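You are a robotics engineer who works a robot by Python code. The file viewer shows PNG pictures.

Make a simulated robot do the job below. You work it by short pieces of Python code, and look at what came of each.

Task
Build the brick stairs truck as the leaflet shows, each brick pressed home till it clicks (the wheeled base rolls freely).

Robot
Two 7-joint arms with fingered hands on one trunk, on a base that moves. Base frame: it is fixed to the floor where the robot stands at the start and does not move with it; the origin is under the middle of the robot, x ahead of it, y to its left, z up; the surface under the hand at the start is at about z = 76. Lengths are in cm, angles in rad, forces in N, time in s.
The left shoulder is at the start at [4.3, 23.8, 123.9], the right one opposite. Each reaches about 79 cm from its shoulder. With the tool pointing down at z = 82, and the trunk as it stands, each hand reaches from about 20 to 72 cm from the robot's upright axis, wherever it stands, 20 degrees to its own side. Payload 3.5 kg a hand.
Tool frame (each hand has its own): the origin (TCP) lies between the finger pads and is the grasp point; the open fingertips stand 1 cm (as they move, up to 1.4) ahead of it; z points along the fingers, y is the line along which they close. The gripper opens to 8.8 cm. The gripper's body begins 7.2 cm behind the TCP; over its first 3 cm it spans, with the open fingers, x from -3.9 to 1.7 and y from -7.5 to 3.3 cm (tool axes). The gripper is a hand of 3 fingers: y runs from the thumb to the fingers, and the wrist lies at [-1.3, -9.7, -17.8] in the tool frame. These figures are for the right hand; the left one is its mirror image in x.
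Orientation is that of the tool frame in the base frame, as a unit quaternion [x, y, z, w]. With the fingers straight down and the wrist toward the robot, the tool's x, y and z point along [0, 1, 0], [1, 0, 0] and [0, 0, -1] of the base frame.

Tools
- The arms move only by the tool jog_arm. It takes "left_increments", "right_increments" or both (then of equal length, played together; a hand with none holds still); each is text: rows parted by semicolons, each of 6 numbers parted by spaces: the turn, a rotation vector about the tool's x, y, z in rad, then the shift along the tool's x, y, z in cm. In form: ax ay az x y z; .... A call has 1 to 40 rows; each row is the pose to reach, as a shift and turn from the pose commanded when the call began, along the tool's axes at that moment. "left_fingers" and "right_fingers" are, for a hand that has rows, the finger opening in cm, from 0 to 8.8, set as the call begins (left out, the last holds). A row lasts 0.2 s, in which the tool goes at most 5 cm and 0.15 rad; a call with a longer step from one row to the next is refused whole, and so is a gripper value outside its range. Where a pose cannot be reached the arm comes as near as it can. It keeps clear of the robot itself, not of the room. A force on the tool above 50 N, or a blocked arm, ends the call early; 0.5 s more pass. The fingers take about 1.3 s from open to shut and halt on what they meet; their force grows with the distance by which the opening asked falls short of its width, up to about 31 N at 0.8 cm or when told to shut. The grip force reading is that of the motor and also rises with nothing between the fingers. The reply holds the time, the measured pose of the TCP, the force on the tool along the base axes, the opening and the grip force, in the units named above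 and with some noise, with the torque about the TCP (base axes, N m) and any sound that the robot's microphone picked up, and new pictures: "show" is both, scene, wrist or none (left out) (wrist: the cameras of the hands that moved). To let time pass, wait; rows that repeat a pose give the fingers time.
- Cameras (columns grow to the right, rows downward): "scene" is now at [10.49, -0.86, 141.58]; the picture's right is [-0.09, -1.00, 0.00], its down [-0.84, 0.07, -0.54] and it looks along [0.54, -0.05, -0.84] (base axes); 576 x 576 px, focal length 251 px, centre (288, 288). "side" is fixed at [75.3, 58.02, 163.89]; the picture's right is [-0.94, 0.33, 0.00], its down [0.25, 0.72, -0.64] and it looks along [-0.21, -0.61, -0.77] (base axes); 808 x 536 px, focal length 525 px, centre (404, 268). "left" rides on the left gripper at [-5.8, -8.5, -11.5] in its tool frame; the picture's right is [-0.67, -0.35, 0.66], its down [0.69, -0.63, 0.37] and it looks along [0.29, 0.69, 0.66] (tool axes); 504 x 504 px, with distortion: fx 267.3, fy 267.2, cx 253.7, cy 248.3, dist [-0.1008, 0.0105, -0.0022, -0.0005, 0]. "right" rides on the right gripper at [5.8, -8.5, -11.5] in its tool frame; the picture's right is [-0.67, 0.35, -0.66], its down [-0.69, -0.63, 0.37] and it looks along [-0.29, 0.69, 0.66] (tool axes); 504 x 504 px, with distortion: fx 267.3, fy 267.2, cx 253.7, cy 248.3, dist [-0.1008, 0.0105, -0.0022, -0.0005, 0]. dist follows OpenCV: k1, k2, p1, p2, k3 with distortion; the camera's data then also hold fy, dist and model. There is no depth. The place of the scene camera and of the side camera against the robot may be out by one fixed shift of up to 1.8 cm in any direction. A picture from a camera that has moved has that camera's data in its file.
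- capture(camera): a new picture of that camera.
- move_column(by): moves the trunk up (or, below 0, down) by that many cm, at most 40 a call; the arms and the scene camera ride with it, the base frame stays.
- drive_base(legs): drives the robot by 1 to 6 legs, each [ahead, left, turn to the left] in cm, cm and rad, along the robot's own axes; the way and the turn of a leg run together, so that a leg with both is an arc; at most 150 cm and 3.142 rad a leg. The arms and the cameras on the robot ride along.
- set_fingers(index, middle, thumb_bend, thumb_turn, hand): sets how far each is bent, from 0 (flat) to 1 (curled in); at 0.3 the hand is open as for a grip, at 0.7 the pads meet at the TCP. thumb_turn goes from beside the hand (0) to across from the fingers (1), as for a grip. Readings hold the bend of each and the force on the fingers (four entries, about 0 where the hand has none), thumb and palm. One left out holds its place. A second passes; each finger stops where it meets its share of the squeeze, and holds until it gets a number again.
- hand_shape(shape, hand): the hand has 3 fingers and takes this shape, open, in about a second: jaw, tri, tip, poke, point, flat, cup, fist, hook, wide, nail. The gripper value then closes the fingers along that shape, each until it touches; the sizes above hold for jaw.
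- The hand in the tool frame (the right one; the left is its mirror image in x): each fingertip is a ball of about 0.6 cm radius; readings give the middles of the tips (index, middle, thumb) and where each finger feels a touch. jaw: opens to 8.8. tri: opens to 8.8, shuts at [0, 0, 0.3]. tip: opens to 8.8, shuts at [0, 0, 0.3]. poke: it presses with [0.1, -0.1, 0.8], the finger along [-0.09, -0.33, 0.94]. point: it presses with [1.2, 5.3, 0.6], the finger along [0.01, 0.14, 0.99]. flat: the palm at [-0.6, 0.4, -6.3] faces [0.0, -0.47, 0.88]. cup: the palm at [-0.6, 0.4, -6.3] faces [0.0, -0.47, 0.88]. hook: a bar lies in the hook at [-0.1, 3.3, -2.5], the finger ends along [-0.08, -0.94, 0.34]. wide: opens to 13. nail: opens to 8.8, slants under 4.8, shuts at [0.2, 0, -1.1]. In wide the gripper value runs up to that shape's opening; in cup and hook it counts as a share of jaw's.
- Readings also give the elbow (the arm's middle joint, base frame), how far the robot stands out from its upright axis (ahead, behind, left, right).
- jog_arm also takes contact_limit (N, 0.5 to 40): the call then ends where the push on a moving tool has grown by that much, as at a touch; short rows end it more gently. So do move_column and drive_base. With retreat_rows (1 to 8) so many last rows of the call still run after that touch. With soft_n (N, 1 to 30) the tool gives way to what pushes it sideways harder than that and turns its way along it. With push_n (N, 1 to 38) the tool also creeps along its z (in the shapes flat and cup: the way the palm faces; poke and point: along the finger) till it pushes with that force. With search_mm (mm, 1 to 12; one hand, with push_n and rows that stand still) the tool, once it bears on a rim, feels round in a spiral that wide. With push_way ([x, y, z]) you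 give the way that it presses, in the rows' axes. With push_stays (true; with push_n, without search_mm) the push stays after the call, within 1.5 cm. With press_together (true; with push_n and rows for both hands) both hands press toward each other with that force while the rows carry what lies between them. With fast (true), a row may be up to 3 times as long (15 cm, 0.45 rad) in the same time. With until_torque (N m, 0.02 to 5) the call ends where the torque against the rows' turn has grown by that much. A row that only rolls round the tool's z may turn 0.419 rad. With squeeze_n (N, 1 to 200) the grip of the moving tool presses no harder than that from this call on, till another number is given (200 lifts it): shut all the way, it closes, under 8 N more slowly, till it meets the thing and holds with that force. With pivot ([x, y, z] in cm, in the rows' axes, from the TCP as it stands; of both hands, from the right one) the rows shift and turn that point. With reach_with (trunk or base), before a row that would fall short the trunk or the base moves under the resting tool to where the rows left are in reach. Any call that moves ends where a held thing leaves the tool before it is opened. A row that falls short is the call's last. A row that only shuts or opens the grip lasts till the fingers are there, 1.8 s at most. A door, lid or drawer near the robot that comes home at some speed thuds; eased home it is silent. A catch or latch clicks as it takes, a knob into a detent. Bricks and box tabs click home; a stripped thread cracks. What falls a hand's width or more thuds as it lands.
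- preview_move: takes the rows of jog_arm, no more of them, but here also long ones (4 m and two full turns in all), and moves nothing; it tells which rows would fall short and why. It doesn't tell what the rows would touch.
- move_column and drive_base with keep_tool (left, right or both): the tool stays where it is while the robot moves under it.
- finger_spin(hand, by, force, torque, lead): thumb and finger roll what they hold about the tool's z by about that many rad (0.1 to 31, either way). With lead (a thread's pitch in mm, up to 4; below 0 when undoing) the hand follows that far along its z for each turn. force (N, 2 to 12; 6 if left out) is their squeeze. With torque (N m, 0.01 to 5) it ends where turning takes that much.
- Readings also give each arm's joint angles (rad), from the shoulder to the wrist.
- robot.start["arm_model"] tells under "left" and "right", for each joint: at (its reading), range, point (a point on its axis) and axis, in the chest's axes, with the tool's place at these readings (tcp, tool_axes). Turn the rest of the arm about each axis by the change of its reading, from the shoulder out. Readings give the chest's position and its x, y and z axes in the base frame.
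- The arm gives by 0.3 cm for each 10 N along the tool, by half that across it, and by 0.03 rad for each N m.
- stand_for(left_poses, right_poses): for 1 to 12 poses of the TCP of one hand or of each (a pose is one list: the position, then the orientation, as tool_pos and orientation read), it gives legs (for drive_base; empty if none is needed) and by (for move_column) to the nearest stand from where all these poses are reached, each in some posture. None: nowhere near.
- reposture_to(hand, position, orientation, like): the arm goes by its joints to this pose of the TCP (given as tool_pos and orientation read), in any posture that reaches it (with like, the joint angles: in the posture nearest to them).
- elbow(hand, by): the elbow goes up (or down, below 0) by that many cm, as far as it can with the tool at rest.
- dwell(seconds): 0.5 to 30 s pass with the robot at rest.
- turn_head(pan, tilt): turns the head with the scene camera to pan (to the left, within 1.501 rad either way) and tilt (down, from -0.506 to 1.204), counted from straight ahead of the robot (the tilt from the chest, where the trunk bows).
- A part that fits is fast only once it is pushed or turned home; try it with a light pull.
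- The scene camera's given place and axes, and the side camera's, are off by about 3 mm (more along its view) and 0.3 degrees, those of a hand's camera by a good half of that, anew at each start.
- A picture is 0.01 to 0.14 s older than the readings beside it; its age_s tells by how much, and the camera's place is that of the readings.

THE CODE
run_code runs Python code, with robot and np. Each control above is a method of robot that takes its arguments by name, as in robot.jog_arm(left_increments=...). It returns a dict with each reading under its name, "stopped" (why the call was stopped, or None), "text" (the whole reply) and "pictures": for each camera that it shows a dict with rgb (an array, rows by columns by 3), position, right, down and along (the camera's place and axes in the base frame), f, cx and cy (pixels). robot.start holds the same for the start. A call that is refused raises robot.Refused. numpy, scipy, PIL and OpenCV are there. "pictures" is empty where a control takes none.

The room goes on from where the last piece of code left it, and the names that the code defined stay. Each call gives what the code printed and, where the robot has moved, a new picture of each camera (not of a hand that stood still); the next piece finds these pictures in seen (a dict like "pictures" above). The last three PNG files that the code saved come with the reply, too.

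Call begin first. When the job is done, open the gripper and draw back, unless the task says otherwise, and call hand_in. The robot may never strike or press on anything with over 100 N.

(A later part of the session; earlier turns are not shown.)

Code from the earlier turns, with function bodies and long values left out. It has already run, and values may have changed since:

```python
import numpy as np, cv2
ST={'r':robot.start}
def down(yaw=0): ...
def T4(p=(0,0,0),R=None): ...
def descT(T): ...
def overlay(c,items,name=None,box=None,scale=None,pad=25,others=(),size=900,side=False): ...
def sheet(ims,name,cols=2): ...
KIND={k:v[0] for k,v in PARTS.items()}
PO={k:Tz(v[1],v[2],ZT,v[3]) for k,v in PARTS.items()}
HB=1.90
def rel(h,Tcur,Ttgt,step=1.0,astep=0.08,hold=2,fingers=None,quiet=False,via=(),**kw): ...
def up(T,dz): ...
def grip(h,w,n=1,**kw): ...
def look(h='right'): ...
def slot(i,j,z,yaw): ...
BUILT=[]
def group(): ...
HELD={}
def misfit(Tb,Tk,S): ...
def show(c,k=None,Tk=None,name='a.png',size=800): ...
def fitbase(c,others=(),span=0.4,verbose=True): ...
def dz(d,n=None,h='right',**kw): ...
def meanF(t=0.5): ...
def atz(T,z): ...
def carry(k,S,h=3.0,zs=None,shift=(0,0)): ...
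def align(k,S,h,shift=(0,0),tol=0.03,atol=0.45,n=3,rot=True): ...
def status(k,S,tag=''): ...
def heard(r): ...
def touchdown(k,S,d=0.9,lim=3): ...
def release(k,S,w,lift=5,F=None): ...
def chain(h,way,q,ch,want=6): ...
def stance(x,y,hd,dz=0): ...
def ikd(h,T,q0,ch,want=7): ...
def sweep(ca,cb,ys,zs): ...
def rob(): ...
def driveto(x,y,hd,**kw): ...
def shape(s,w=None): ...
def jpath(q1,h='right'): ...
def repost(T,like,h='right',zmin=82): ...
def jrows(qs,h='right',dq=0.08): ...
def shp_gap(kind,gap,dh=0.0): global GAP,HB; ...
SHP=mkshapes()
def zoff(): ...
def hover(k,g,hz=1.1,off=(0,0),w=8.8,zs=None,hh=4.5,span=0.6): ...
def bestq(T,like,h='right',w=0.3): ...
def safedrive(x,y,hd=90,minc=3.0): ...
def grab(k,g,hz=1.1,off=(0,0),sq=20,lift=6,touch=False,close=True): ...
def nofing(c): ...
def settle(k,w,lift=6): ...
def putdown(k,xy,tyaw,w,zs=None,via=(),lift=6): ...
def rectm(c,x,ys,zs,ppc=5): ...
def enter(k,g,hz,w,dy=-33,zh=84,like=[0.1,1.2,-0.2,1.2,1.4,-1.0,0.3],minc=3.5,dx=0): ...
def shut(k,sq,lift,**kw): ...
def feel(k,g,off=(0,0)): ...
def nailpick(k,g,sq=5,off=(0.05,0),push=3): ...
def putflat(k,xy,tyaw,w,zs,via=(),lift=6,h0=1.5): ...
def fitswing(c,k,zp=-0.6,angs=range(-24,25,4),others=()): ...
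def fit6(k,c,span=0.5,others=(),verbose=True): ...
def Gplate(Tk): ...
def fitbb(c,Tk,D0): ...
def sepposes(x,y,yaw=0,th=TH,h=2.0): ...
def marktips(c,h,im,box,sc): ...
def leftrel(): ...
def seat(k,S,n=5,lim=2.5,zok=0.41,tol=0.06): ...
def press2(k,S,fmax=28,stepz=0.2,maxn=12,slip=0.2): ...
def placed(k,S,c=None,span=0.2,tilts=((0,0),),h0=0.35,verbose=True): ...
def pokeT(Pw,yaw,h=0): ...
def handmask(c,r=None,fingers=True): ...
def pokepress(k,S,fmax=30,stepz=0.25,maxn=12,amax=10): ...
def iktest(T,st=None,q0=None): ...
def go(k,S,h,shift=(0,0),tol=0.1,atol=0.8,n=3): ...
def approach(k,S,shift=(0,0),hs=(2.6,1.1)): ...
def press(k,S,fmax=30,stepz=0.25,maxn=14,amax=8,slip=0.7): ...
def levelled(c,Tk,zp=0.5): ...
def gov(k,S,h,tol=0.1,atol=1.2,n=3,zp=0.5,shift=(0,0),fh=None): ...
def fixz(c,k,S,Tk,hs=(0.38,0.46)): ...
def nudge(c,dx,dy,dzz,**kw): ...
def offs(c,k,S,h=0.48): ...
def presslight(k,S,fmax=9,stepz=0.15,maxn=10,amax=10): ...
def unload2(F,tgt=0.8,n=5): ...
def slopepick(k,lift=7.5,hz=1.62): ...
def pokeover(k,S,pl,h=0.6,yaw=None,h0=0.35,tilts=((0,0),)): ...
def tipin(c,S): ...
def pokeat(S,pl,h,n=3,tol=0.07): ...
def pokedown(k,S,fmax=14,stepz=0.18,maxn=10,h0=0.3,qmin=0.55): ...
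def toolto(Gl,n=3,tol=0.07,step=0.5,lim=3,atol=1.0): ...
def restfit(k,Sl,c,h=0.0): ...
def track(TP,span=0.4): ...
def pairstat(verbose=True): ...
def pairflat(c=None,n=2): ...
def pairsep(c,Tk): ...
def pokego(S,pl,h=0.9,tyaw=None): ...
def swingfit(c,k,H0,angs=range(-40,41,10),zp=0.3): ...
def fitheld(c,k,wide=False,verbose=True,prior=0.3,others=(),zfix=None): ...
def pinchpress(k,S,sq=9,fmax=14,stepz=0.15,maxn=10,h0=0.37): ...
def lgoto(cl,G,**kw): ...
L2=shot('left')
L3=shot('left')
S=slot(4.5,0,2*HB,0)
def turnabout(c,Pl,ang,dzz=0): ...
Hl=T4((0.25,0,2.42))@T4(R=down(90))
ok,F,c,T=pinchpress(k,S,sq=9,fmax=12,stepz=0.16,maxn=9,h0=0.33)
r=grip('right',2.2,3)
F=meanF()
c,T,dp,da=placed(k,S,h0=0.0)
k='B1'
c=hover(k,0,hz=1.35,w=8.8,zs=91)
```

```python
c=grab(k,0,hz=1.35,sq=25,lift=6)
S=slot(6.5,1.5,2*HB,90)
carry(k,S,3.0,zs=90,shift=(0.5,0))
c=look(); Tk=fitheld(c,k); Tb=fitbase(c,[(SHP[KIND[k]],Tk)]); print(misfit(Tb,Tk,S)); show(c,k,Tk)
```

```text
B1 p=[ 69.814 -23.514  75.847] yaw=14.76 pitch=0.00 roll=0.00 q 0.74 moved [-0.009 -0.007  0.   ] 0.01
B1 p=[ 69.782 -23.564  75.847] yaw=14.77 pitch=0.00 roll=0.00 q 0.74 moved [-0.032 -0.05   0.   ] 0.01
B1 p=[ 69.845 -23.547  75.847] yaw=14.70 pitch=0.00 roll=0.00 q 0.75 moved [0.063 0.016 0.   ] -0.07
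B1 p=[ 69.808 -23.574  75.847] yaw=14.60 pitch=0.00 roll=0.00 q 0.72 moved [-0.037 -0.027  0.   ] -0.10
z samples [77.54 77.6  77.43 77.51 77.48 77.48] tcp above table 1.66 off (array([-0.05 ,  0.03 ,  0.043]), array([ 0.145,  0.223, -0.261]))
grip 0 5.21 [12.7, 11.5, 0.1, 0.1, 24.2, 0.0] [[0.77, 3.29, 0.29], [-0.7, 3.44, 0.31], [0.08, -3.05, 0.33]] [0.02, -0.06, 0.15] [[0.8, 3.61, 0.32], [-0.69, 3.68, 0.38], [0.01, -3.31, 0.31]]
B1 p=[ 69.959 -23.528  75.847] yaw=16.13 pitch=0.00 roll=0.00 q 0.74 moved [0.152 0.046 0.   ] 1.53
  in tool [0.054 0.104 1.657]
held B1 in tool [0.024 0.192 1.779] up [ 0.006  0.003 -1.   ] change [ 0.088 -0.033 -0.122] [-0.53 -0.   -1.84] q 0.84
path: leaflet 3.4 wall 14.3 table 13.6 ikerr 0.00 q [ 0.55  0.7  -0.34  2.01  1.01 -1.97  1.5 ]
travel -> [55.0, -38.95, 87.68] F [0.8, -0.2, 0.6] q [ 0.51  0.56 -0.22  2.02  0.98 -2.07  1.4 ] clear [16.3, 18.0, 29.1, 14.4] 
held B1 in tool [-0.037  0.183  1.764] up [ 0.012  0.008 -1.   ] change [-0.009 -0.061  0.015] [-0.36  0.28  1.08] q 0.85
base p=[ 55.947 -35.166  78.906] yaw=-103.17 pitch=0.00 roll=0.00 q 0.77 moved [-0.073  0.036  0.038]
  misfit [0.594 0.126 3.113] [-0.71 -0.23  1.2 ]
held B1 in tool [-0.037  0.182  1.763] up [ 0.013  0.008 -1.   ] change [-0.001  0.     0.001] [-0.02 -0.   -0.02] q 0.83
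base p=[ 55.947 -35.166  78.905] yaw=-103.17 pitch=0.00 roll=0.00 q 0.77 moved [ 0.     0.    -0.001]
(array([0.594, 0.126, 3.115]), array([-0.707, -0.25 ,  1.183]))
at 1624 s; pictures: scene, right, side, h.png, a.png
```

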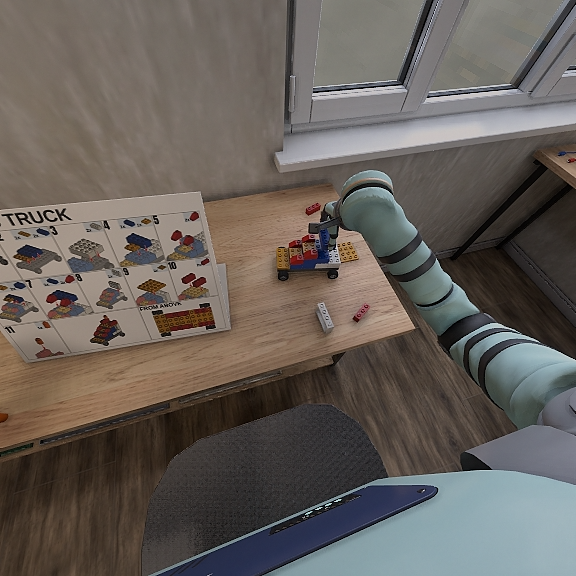

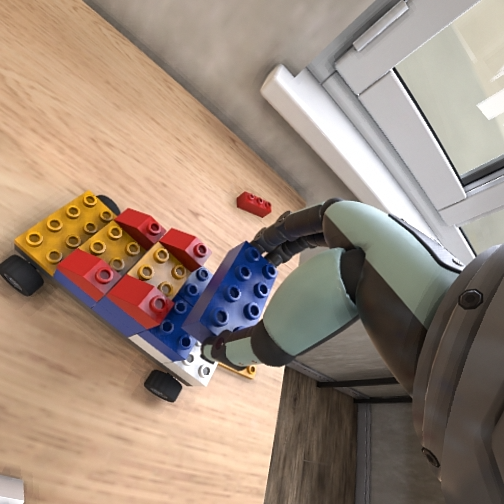

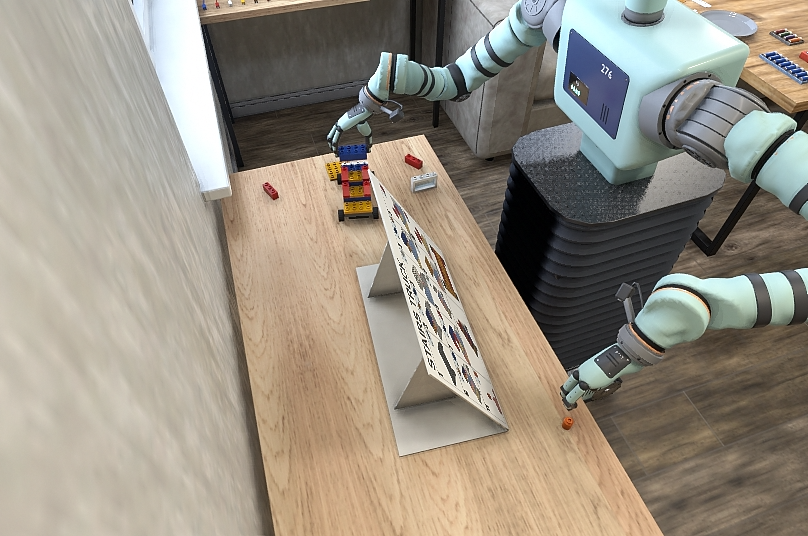

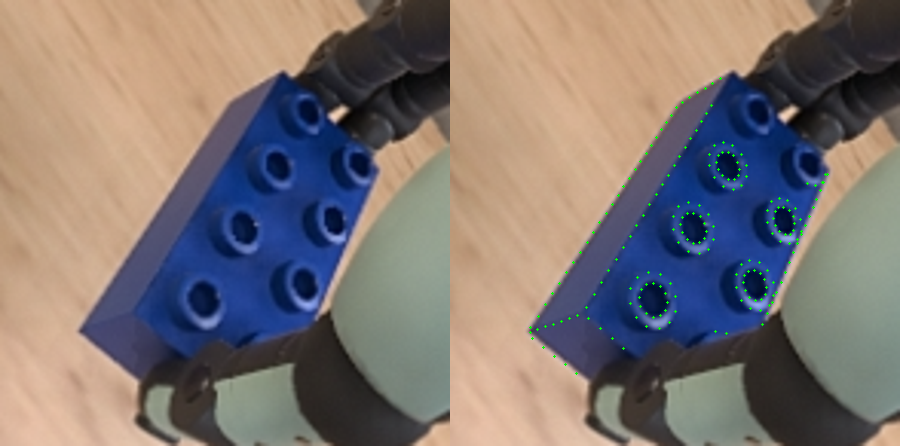

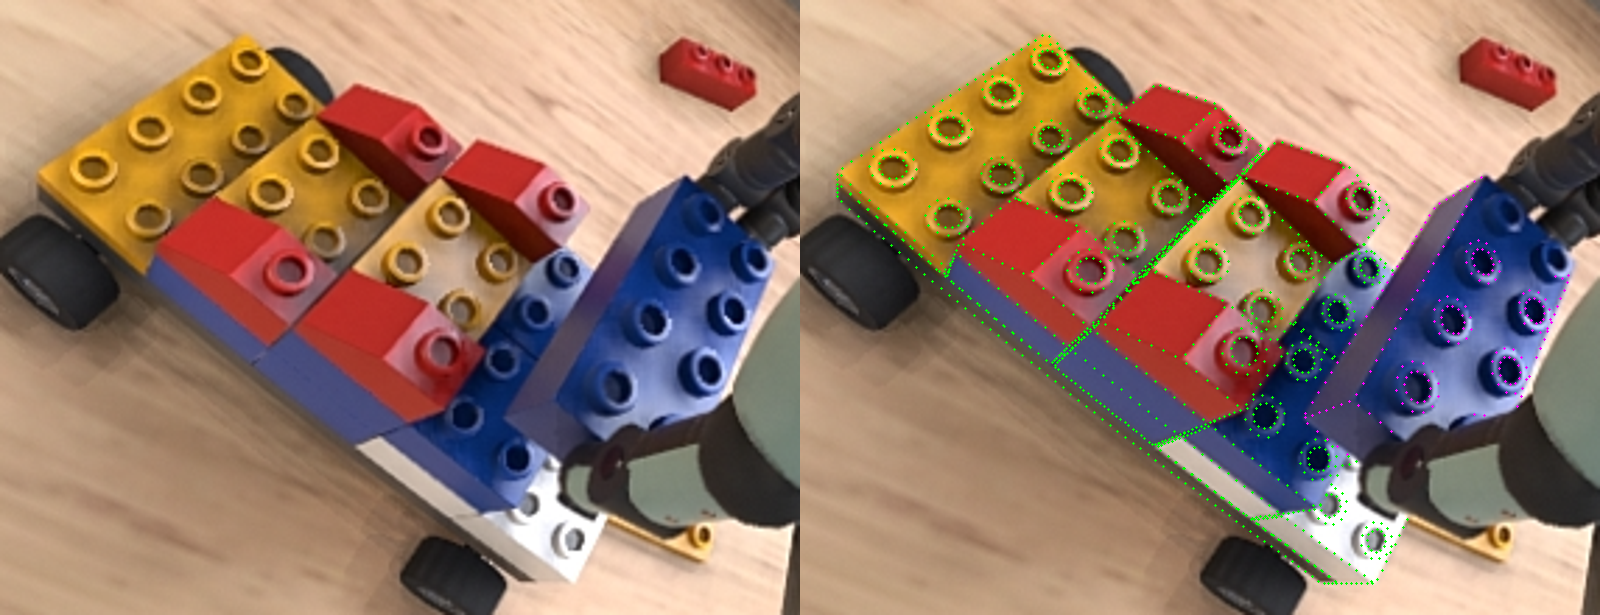

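```python
approach(k,S,shift=(0.4,0),hs=(2.6,1.1))
ok=seat(k,S,n=4); print(ok)
c=look(); Tk=fitheld(c,k); show(c,k,Tk)
```

```text
go [0.195 0.126 3.113] [-0.71 -0.24  1.2 ] q 0.85 0.77
  go [-0.046  0.035  2.521] [ 0.19  0.06 -0.16] q 0.83 0.76
  go [0.075 0.039 2.518] [ 0.22  0.04 -0.15] q 0.84 0.76
  go [-0.067 -0.18   1.012] [ 0.23  0.16 -1.05] q 0.82 0.77
  go [-0.021  0.08   1.101] [0.01 0.01 0.2 ] q 0.86 0.75
  go [0.258 0.079 1.102] [0.02 0.02 0.21] q 0.86 0.75
  go [ 0.005 -0.046  0.63 ] [ 0.03 -0.17  0.15] q 0.83 0.77
  >> ["stopped in row 8 (right hand): the force on the tool changed by as much as was asked; the commanded pose now lies on the row's line, as far along as the tool got"]
  F [0.18, -0.2, 1.24] M [-0.02, 0.04, 0.0] fingers [13.2, 11.7, 0.1, 0.0, 24.6, 0.0] 
   seat misfit [ 0.126 -0.002  0.443] [-0.24  0.13  0.73] held [-0.013  0.188  1.766] q 0.81 0.77
  >> ["stopped in row 4 (right hand): the force on the tool changed by as much as was asked; the commanded pose now lies on the row's line, as far along as the tool got"]
  F [-1.01, 0.26, 1.04] M [0.06, 0.05, -0.03] fingers [12.7, 11.5, 0.0, 0.0, 25.2, 0.0] 
   seat misfit [0.07  0.016 0.438] [-0.44 -0.1  -0.2 ] held [-0.013  0.179  1.775] q 0.81 0.75
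  >> ["stopped in row 7 (right hand): the force on the tool changed by as much as was asked; the commanded pose now lies on the row's line, as far along as the tool got"]
  F [1.73, -0.44, 1.42] M [-0.01, 0.01, 0.04] fingers [13.4, 12.2, 0.0, 0.0, 24.1, 0.1] 
   seat misfit [-0.016 -0.035  0.375] [ 0.45 -0.45 -0.05] held [-0.033  0.206  1.777] q 0.81 0.77
True
held B1 in tool [-0.036  0.204  1.775] up [ 0.019  0.007 -1.   ] change [-0.002 -0.003  0.002] [-0.08  0.01  0.02] q 0.82
at 1637 s; pictures: scene, right, side, a.png
```

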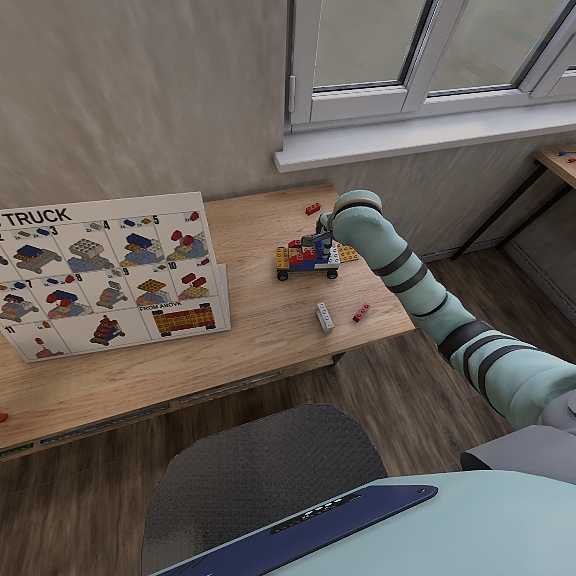

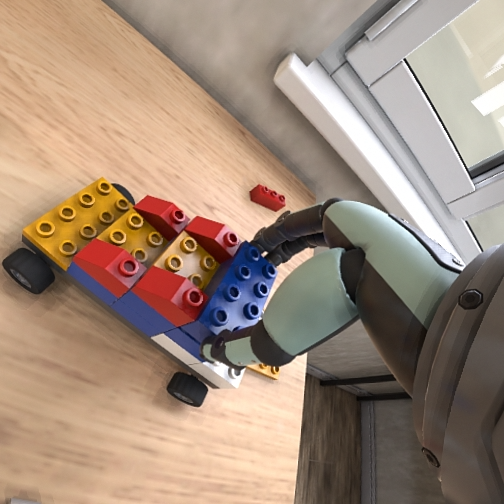

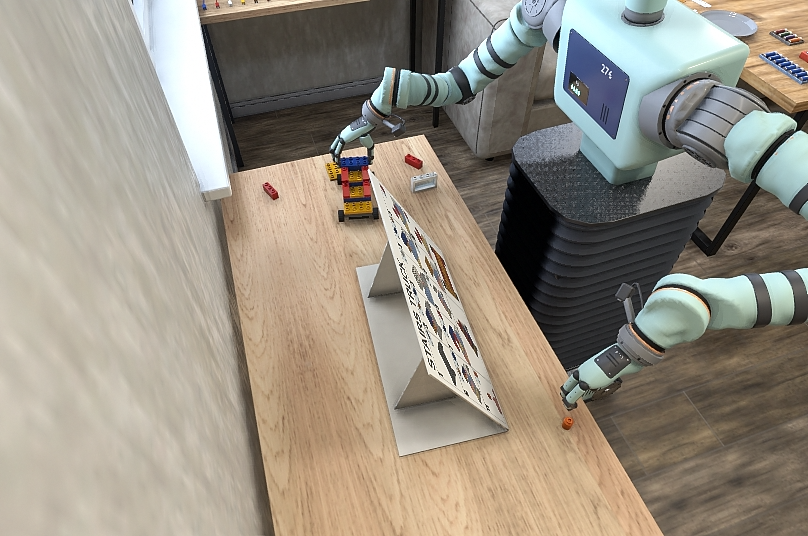

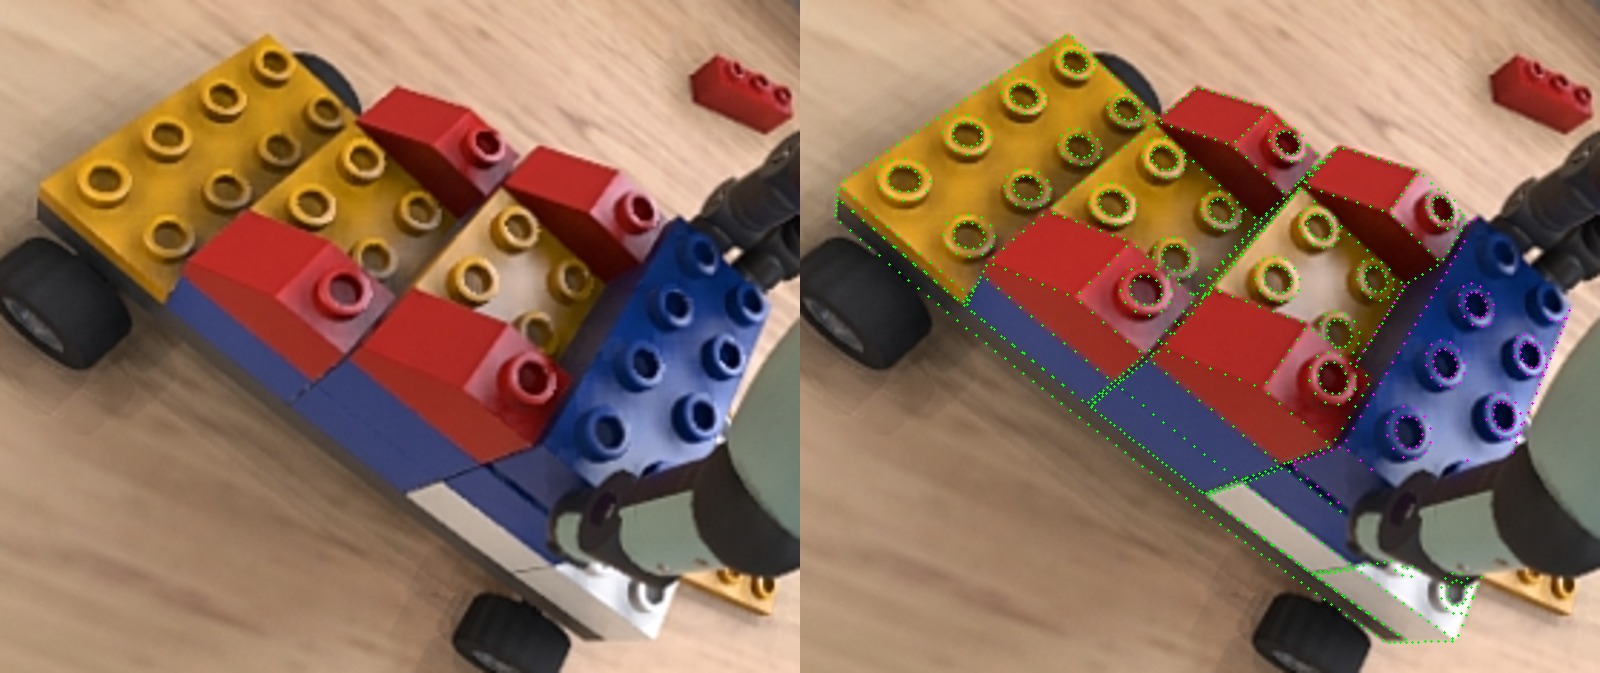

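```python
r=grip('right',0,2,squeeze_n=31)
ok,F=press(k,S,fmax=30,stepz=0.3); print(ok,F)
c=look(); Tk=fitheld(c,k); show(c,k,Tk)
```

```text
F [0.85, -0.15, 5.49] M [0.03, 0.05, -0.04] fingers [16.1, 15.1, 0.0, 0.0, 30.5, 0.0] 
    misfit [ 0.006 -0.011  0.329] [-0.01 -0.54 -0.08] held [-0.015  0.234  1.768] q 0.78 0.75
  F [-0.99, 0.34, 10.51] M [0.0, 0.08, 0.02] fingers [16.3, 13.8, 0.1, 0.0, 30.9, 0.1] 
    misfit [ 0.007 -0.009  0.301] [-0.09 -0.24 -0.14] held [-0.062  0.187  1.72 ] q 0.82 0.77
  F [-0.04, 0.32, 15.43] M [0.01, 0.04, 0.03] fingers [16.4, 14.5, 0.1, 0.0, 30.9, 0.1] 
    misfit [ 0.002 -0.015  0.277] [-0.02  0.27 -0.22] held [-0.055  0.169  1.67 ] q 0.80 0.75
  F [-0.18, 0.15, 16.98] M [0.01, 0.02, -0.04] fingers [16.1, 14.7, 0.0, 0.1, 31.1, 0.1] 
    misfit [ 0.004 -0.006  0.057] [ 0.37  0.26 -0.13] held [-0.028  0.184  1.669] q 0.77 0.75
  >> ['heard: click']
  F [2.29, -0.53, 22.11] M [0.01, 0.07, -0.03] fingers [16.8, 15.8, 0.0, 0.1, 29.8, 0.0] 
    misfit [-0.02  -0.047  0.042] [-0.15 -0.39 -0.01] held [-0.017  0.156  1.582] q 0.75 0.75
True [ 2.29 -0.53 22.11]
held B1 in tool [-0.01   0.148  1.573] up [ 0.018  0.022 -1.   ] change [-0.008  0.007  0.009] [0.06 0.02 0.01] q 0.75
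at 1645 s; pictures: scene, right, side, a.png
```

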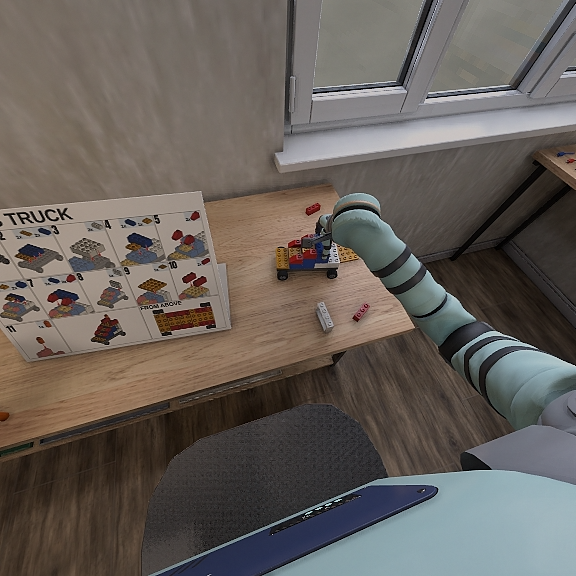

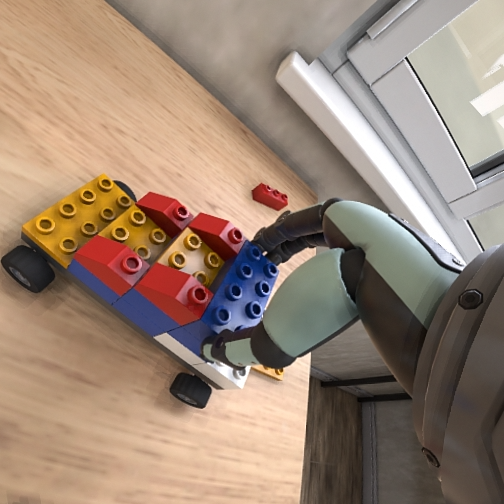

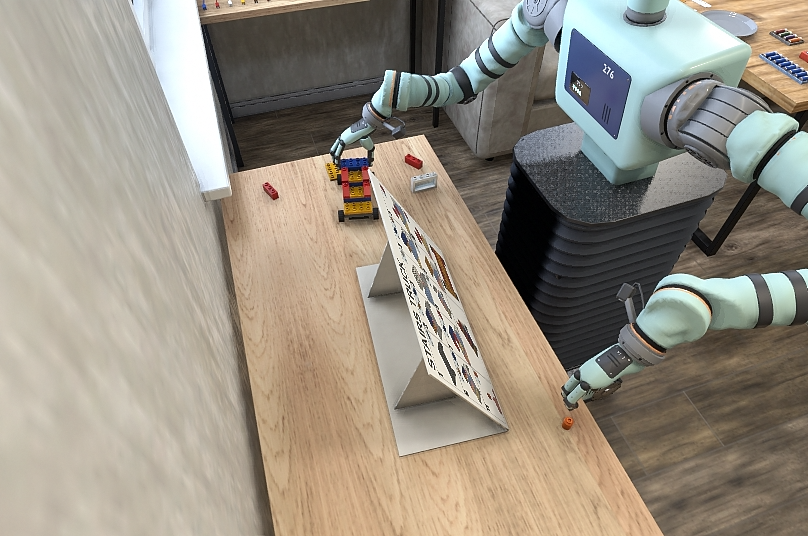

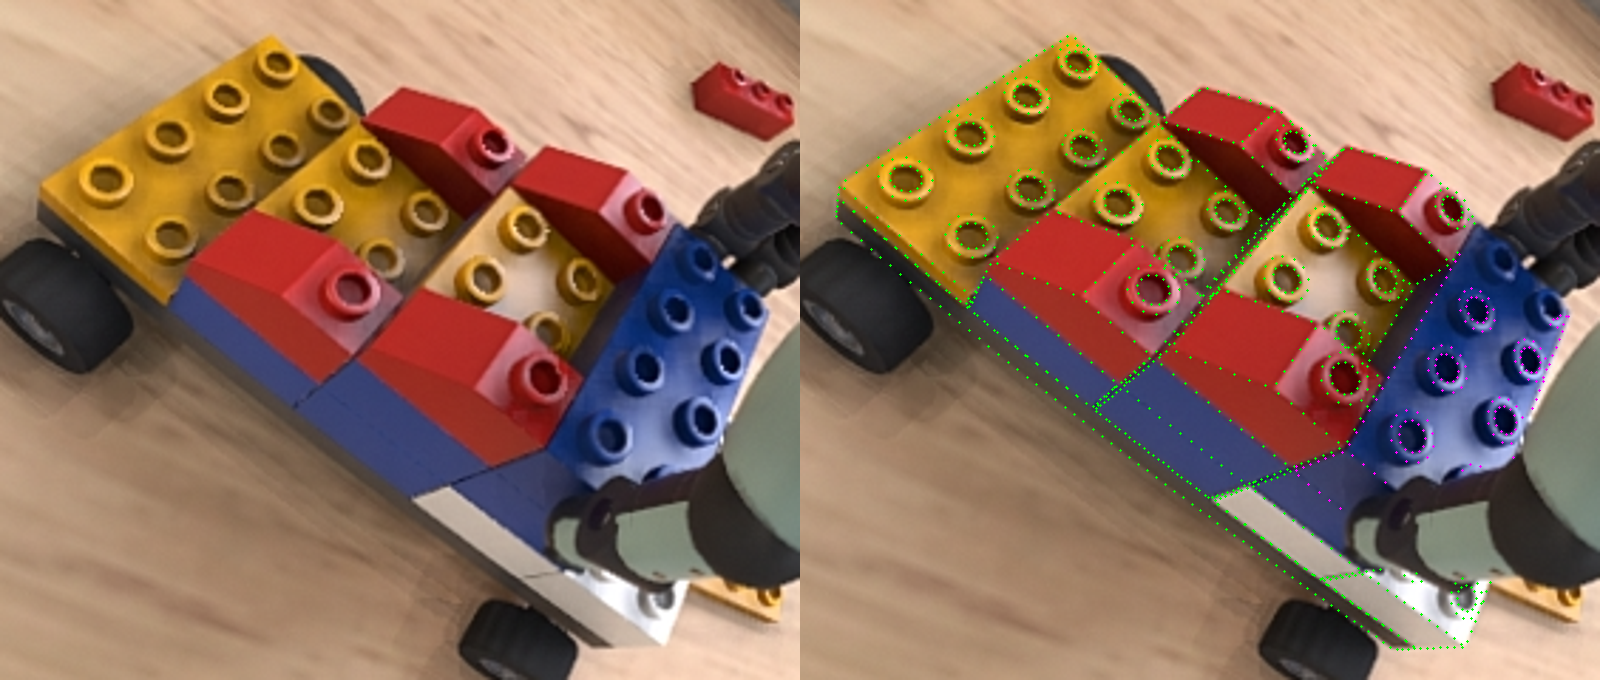

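```python
F=unload2(F,tgt=2.0,n=5)
c=look(); d=PO['base'][:3,:3]@np.array([-3.5,0,0])
r=rel('right',c['tool'],T4(d)@c['tool'],step=0.4,quiet=True,contact_limit=6); print(r['stopped']); F=meanF()
PO['base']=T4(d)@PO['base']
c,Tk,dp,da=status(k,S)
release(k,S,8.0,F=F)
print([b[0] for b in BUILT], descT(PO['base']))
```

```text
F [2.03, -0.15, 6.65] M [0.01, 0.05, 0.02] fingers [16.3, 15.6, 0.0, 0.0, 30.0, 0.0] 
  F [1.57, -0.09, 1.91] M [0.0, 0.03, 0.0] fingers [16.1, 15.5, 0.1, 0.0, 29.8, 0.1] 
None
  F [1.1, 0.14, 1.33] M [0.0, 0.04, 0.0] fingers [16.0, 15.4, 0.0, 0.1, 30.1, 0.0] 
    misfit [-0.05  -0.068  0.075] [-0.09 -0.08  0.05] held [0.016 0.135 1.697] q 0.76 0.75
base p=[ 56.78  -31.636  78.912] yaw=-103.24 pitch=0.00 roll=0.00 q 0.78 moved [-0.05  -0.085 -0.064]
['B4', 'B3', 'YP24', 'W1', 'W2', 'YPa', 'B2', 'S3', 'S1', 'YPb', 'BB2', 'BB1', 'S2', 'S4', 'B1'] p=[ 56.78  -31.636  78.912] yaw=-103.24 pitch=0.00 roll=0.00
at 1654 s; pictures: scene, right, side, a.png
```

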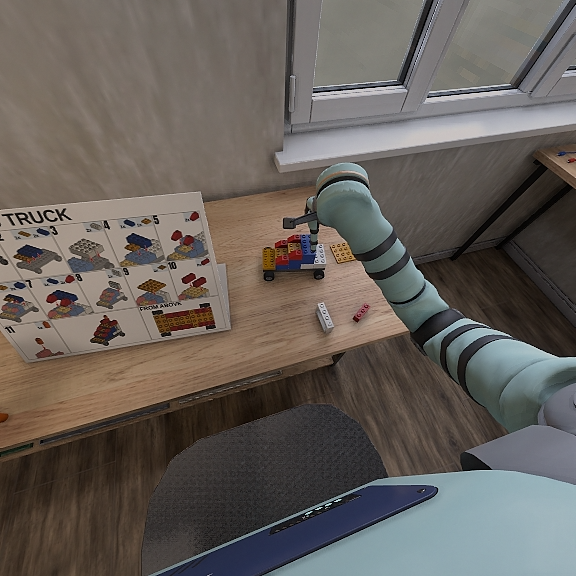

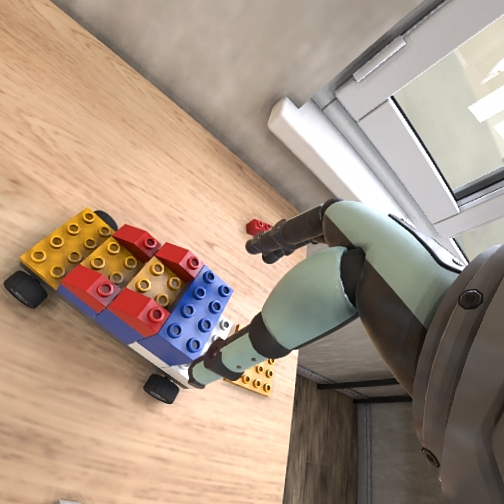

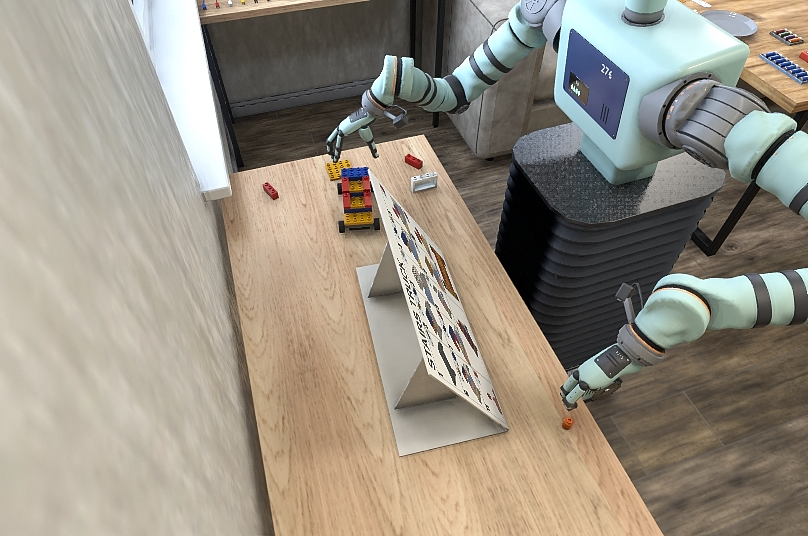

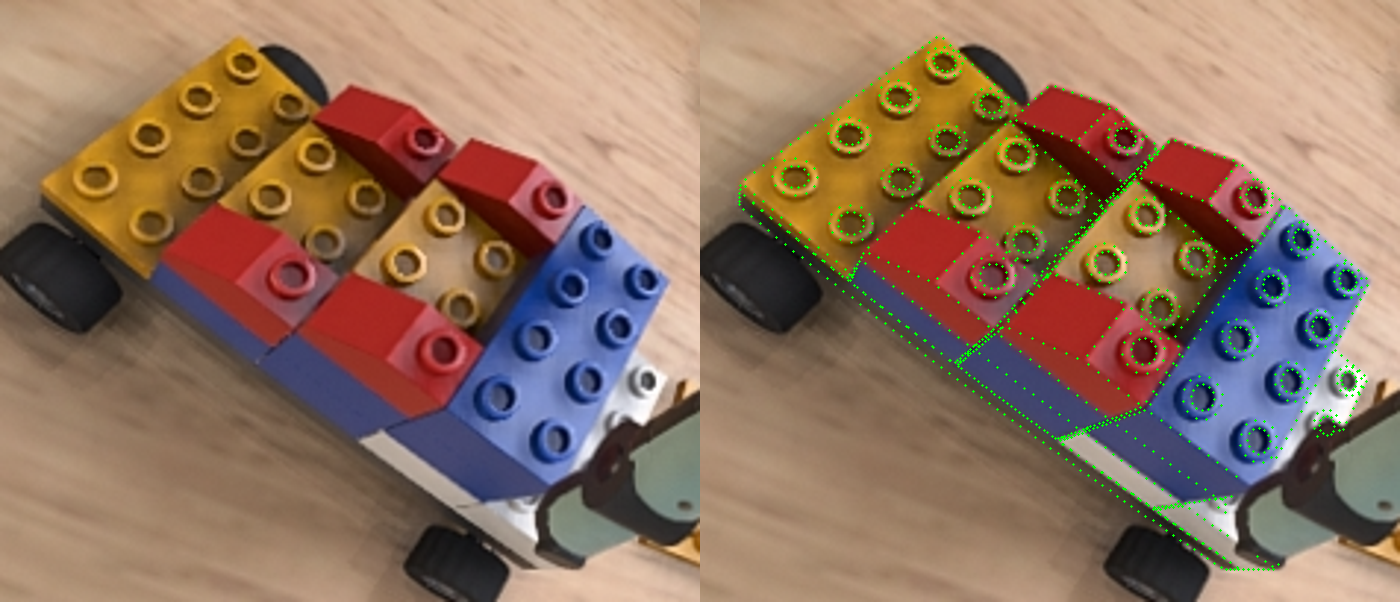

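```python
def crop(im,x0,y0,x1,y1,s=5,rot=0):
    a=cv2.resize(np.ascontiguousarray(im[y0:y1,x0:x1]),None,fx=s,fy=s,interpolation=cv2.INTER_CUBIC)
    if rot:
        M=cv2.getRotationMatrix2D((a.shape[1]/2,a.shape[0]/2),rot,1); a=cv2.warpAffine(a,M,(a.shape[1],a.shape[0]))
    return a
sheet([crop(L3['rgb'],215,20,355,160,5,-45),crop(L2['rgb'],160,70,300,210,5,-60)],'leaf.png')
k='WIN'; print(SHP['win'].v.max(0),SHP['win'].studs)
c=hover(k,0,hz=2.3,w=8.8,zs=90,hh=4.5)
c=look(); overlay(c,[(SHP['win'],PO[k])],'a.png',pad=30,size=600,side=True)
```

```text
[3.157 0.757 3.8  ] [[-2.4  0.   3.8]
 [-0.8  0.   3.8]
 [ 0.8  0.   3.8]
 [ 2.4  0.   3.8]]
path: leaflet 12.4 wall 28.4 table 9.6 ikerr 2.03 q [-0.05  0.11 -0.17  2.46  0.62 -1.99  0.83]
Traceback (most recent call last):
  File "code235", line 8, in <module>
    c=hover(k,0,hz=2.3,w=8.8,zs=90,hh=4.5)
AssertionError: right hand would fall short: row 7, 8, 9, 10 (row 7: joint 4 at its end (1 is at the shoulder); short by 0.3 cm and 0.0 rad; another posture of the arm reaches the last pose; with reach_with the robot looks for a place from which the rows are in reach)
right fingertips at the last pose, as now bent (base frame): [[43.6, -33.0, 82.5], [44.0, -34.4, 82.7], [34.8, -33.8, 82.7]]
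at 1654 s; pictures: scene, side, leaf.png
```

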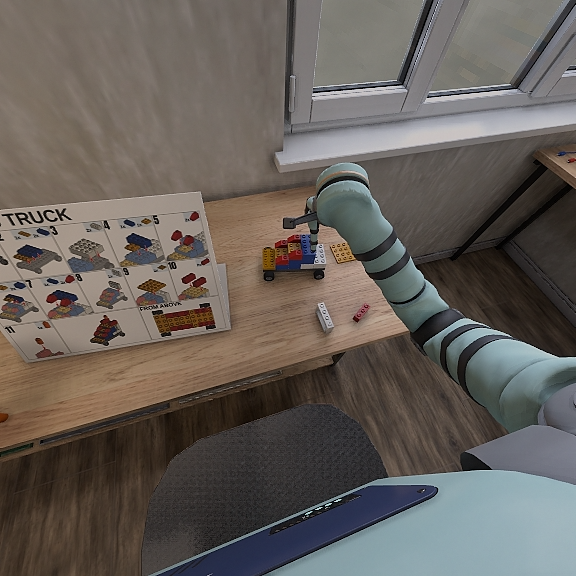

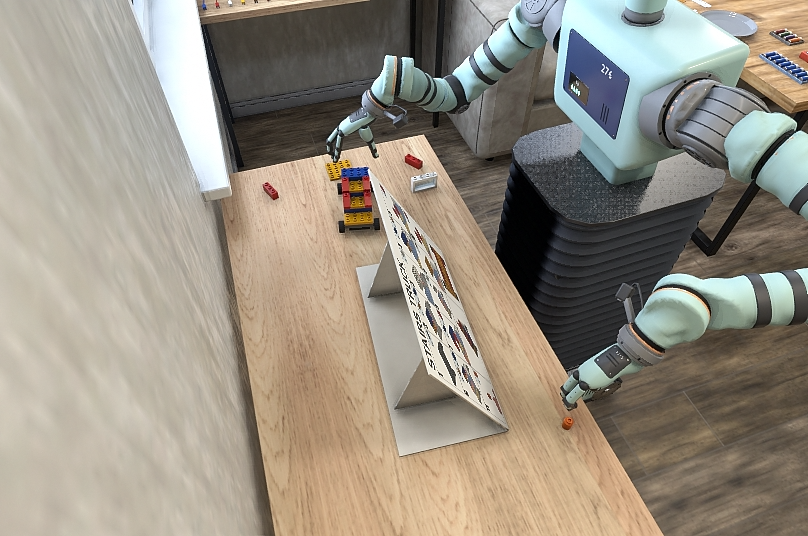

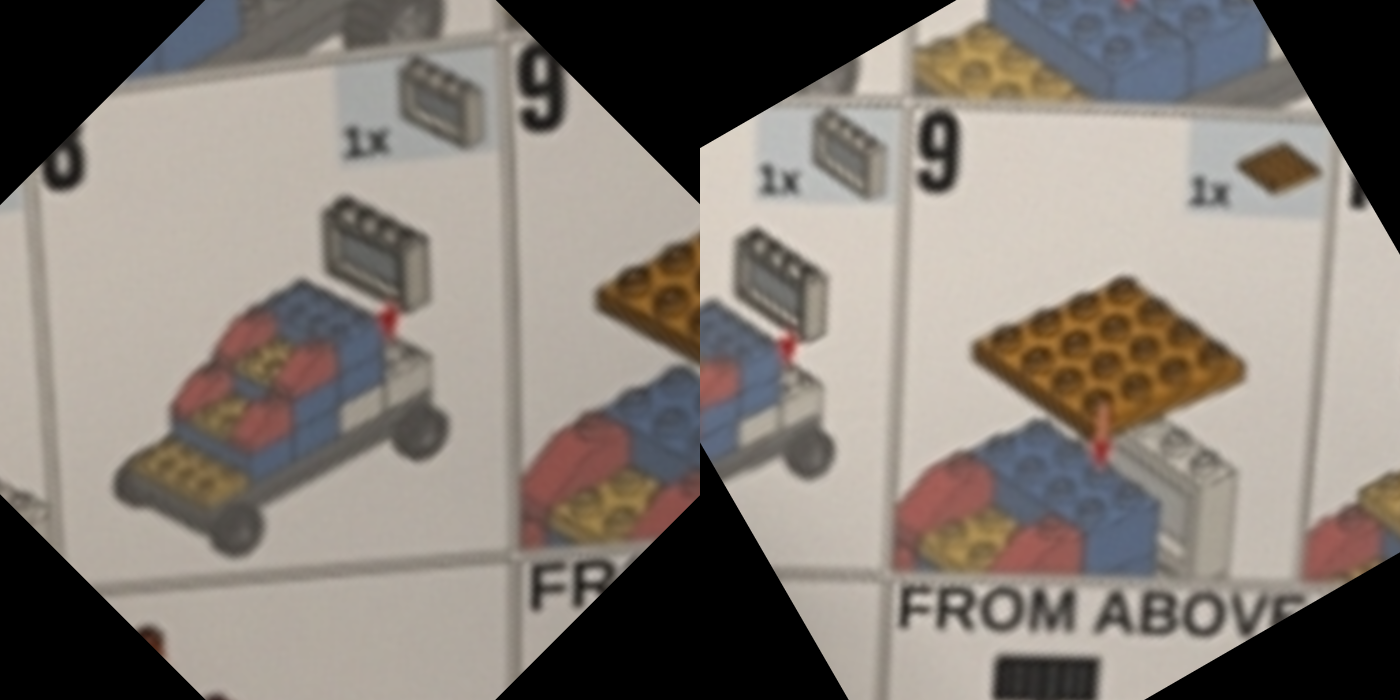

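```python
r=dz(-3,3)
safedrive(-2,-14,0)
c=hover(k,0,hz=2.3,w=8.8,zs=90,hh=4.5)
c=look(); overlay(c,[(SHP['win'],PO[k])],'a.png',pad=30,size=600,side=True)
```

```text
drive clear leaflet 11.0 wall 28.6
robot [-1.79, -14.25, -0.008] R [49.59, -35.19, 92.48] L [32.13, 31.63, 87.81] None []
path: leaflet 15.9 wall 34.7 table 15.5 ikerr 0.00 q [ 0.23  0.48 -0.32  2.27  0.81 -1.94  1.21]
travel -> [39.38, -33.72, 83.06] F [0.4, 0.6, -0.6] q [ 0.25  0.51 -0.35  2.28  0.82 -1.95  1.25] clear [19.6, 16.0, 44.6, 15.8] 
WIN p=[ 39.376 -33.664  75.847] yaw=0.90 pitch=0.00 roll=0.00 q 0.68 moved [-0.057  0.079  0.   ] 0.16
at 1658 s; pictures: scene, right, left, side, h.png, a.png
```

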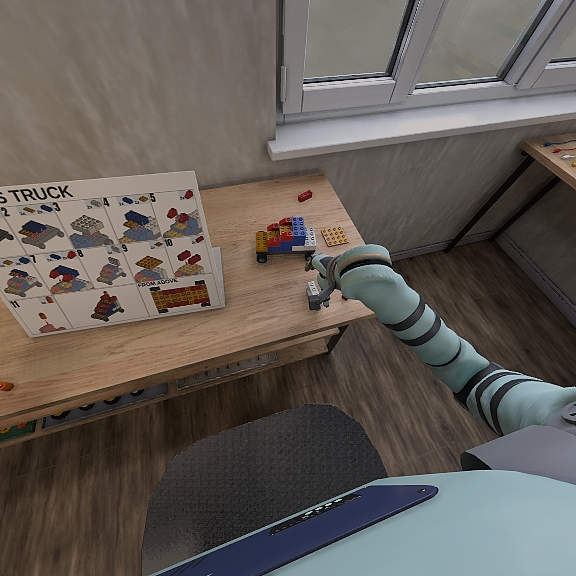

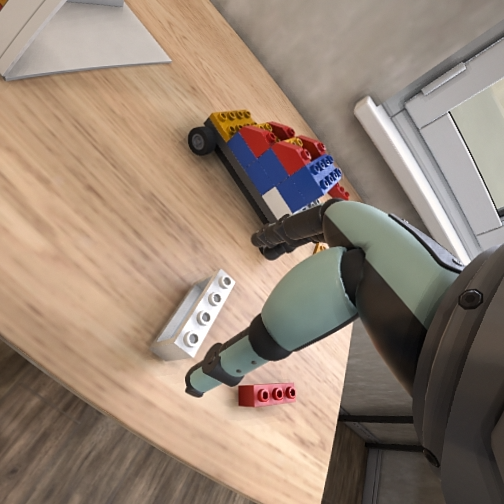

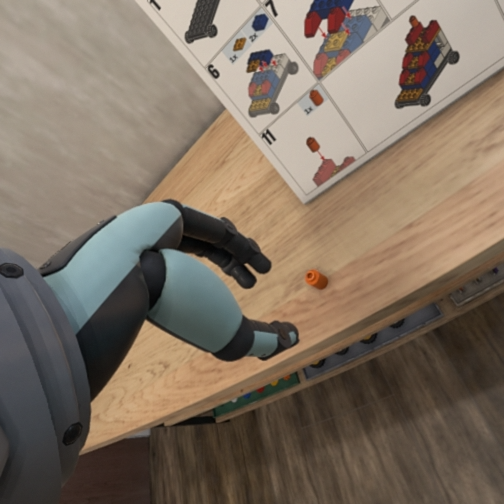

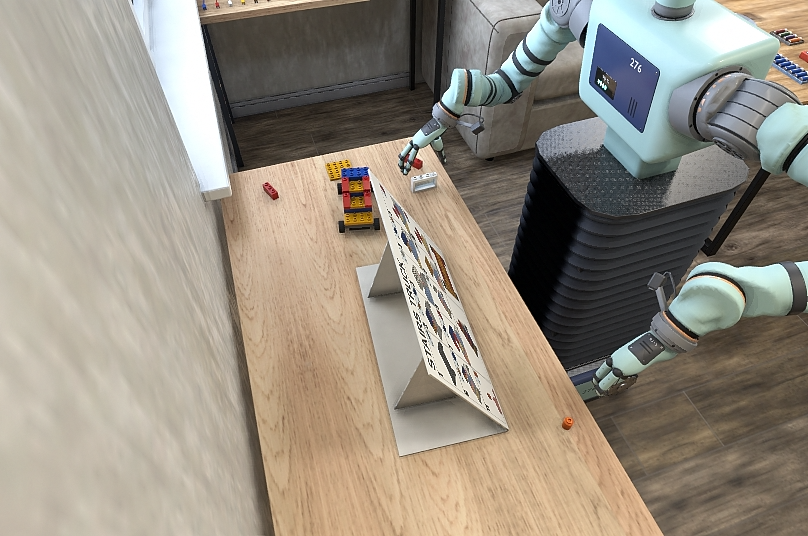

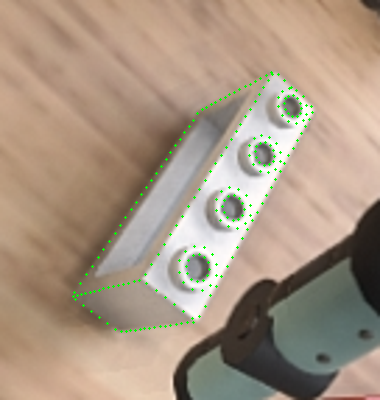

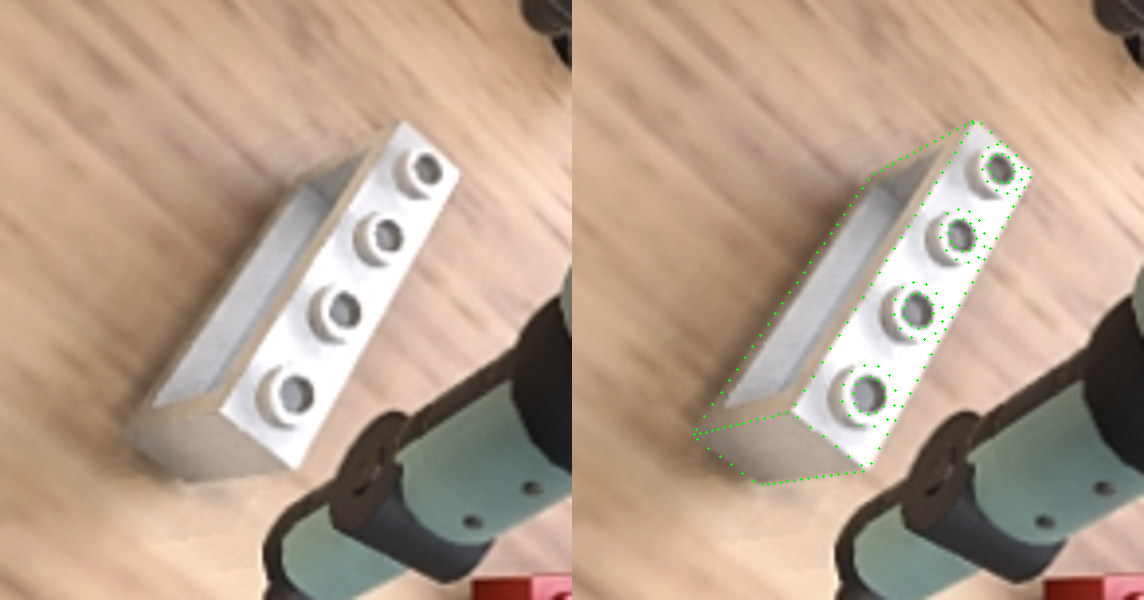

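```python
c=grab(k,0,hz=2.4,sq=18,lift=1.5)
print(ST['r'].get('right_touch'))
c=look(); Tk=fitheld(c,k); overlay(c,[(SHP['win'],Tk)],'a.png',pad=30,size=600,side=True)
```

```text
WIN p=[ 39.377 -33.664  75.847] yaw=0.91 pitch=0.00 roll=0.00 q 0.68 moved [ 0.001 -0.     0.   ] 0.01
WIN p=[ 39.33  -33.581  75.847] yaw=0.72 pitch=0.00 roll=0.00 q 0.69 moved [-0.047  0.084  0.   ] -0.19
WIN p=[ 39.302 -33.717  75.847] yaw=0.60 pitch=0.00 roll=0.00 q 0.59 moved [-0.027 -0.137  0.   ] -0.12
WIN p=[ 39.357 -33.671  75.847] yaw=0.67 pitch=0.00 roll=0.00 q 0.58 moved [0.055 0.047 0.   ] 0.06
WIN p=[ 39.334 -33.743  75.847] yaw=0.51 pitch=0.00 roll=0.00 q 0.60 moved [-0.023 -0.072  0.   ] -0.16
z samples [78.57 78.59 78.52 78.47 78.5  78.6 ] tcp above table 2.70 off (array([-0.024, -0.028,  0.054]), array([-0.103,  0.063,  0.246]))
grip 7 4.85 [14.7, 5.7, 0.0, 0.1, 14.1, 0.0] [[0.7, 3.6, 0.29], [-0.28, 3.7, -0.58], [-0.08, -2.72, 0.32]] [0.05, 0.23, 0.62] [[0.86, 3.92, 0.36], [-0.76, 2.59, 0.33], [-0.05, -3.06, 0.29]]
WIN p=[ 39.708 -33.488  75.847] yaw=1.82 pitch=0.00 roll=0.00 q 0.27 moved [0.374 0.255 0.   ] 1.31
  in tool [0.23  0.345 2.697]
held WIN in tool [0.359 0.54  2.698] up [ 0.001 -0.009 -1.   ] change [ 0.198  0.124 -0.001] [ 0.04 -0.54  1.44] q 0.41
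[[0.71, 3.6, 0.24], [-0.33, 3.7, -0.63], [0.06, -2.7, 0.24]]
held WIN in tool [0.356 0.557 2.712] up [-0.   -0.01 -1.  ] change [ 0.017 -0.004 -0.014] [ 0.04 -0.07  0.05] q 0.42
at 1670 s; pictures: scene, right, side, h.png, a.png
```

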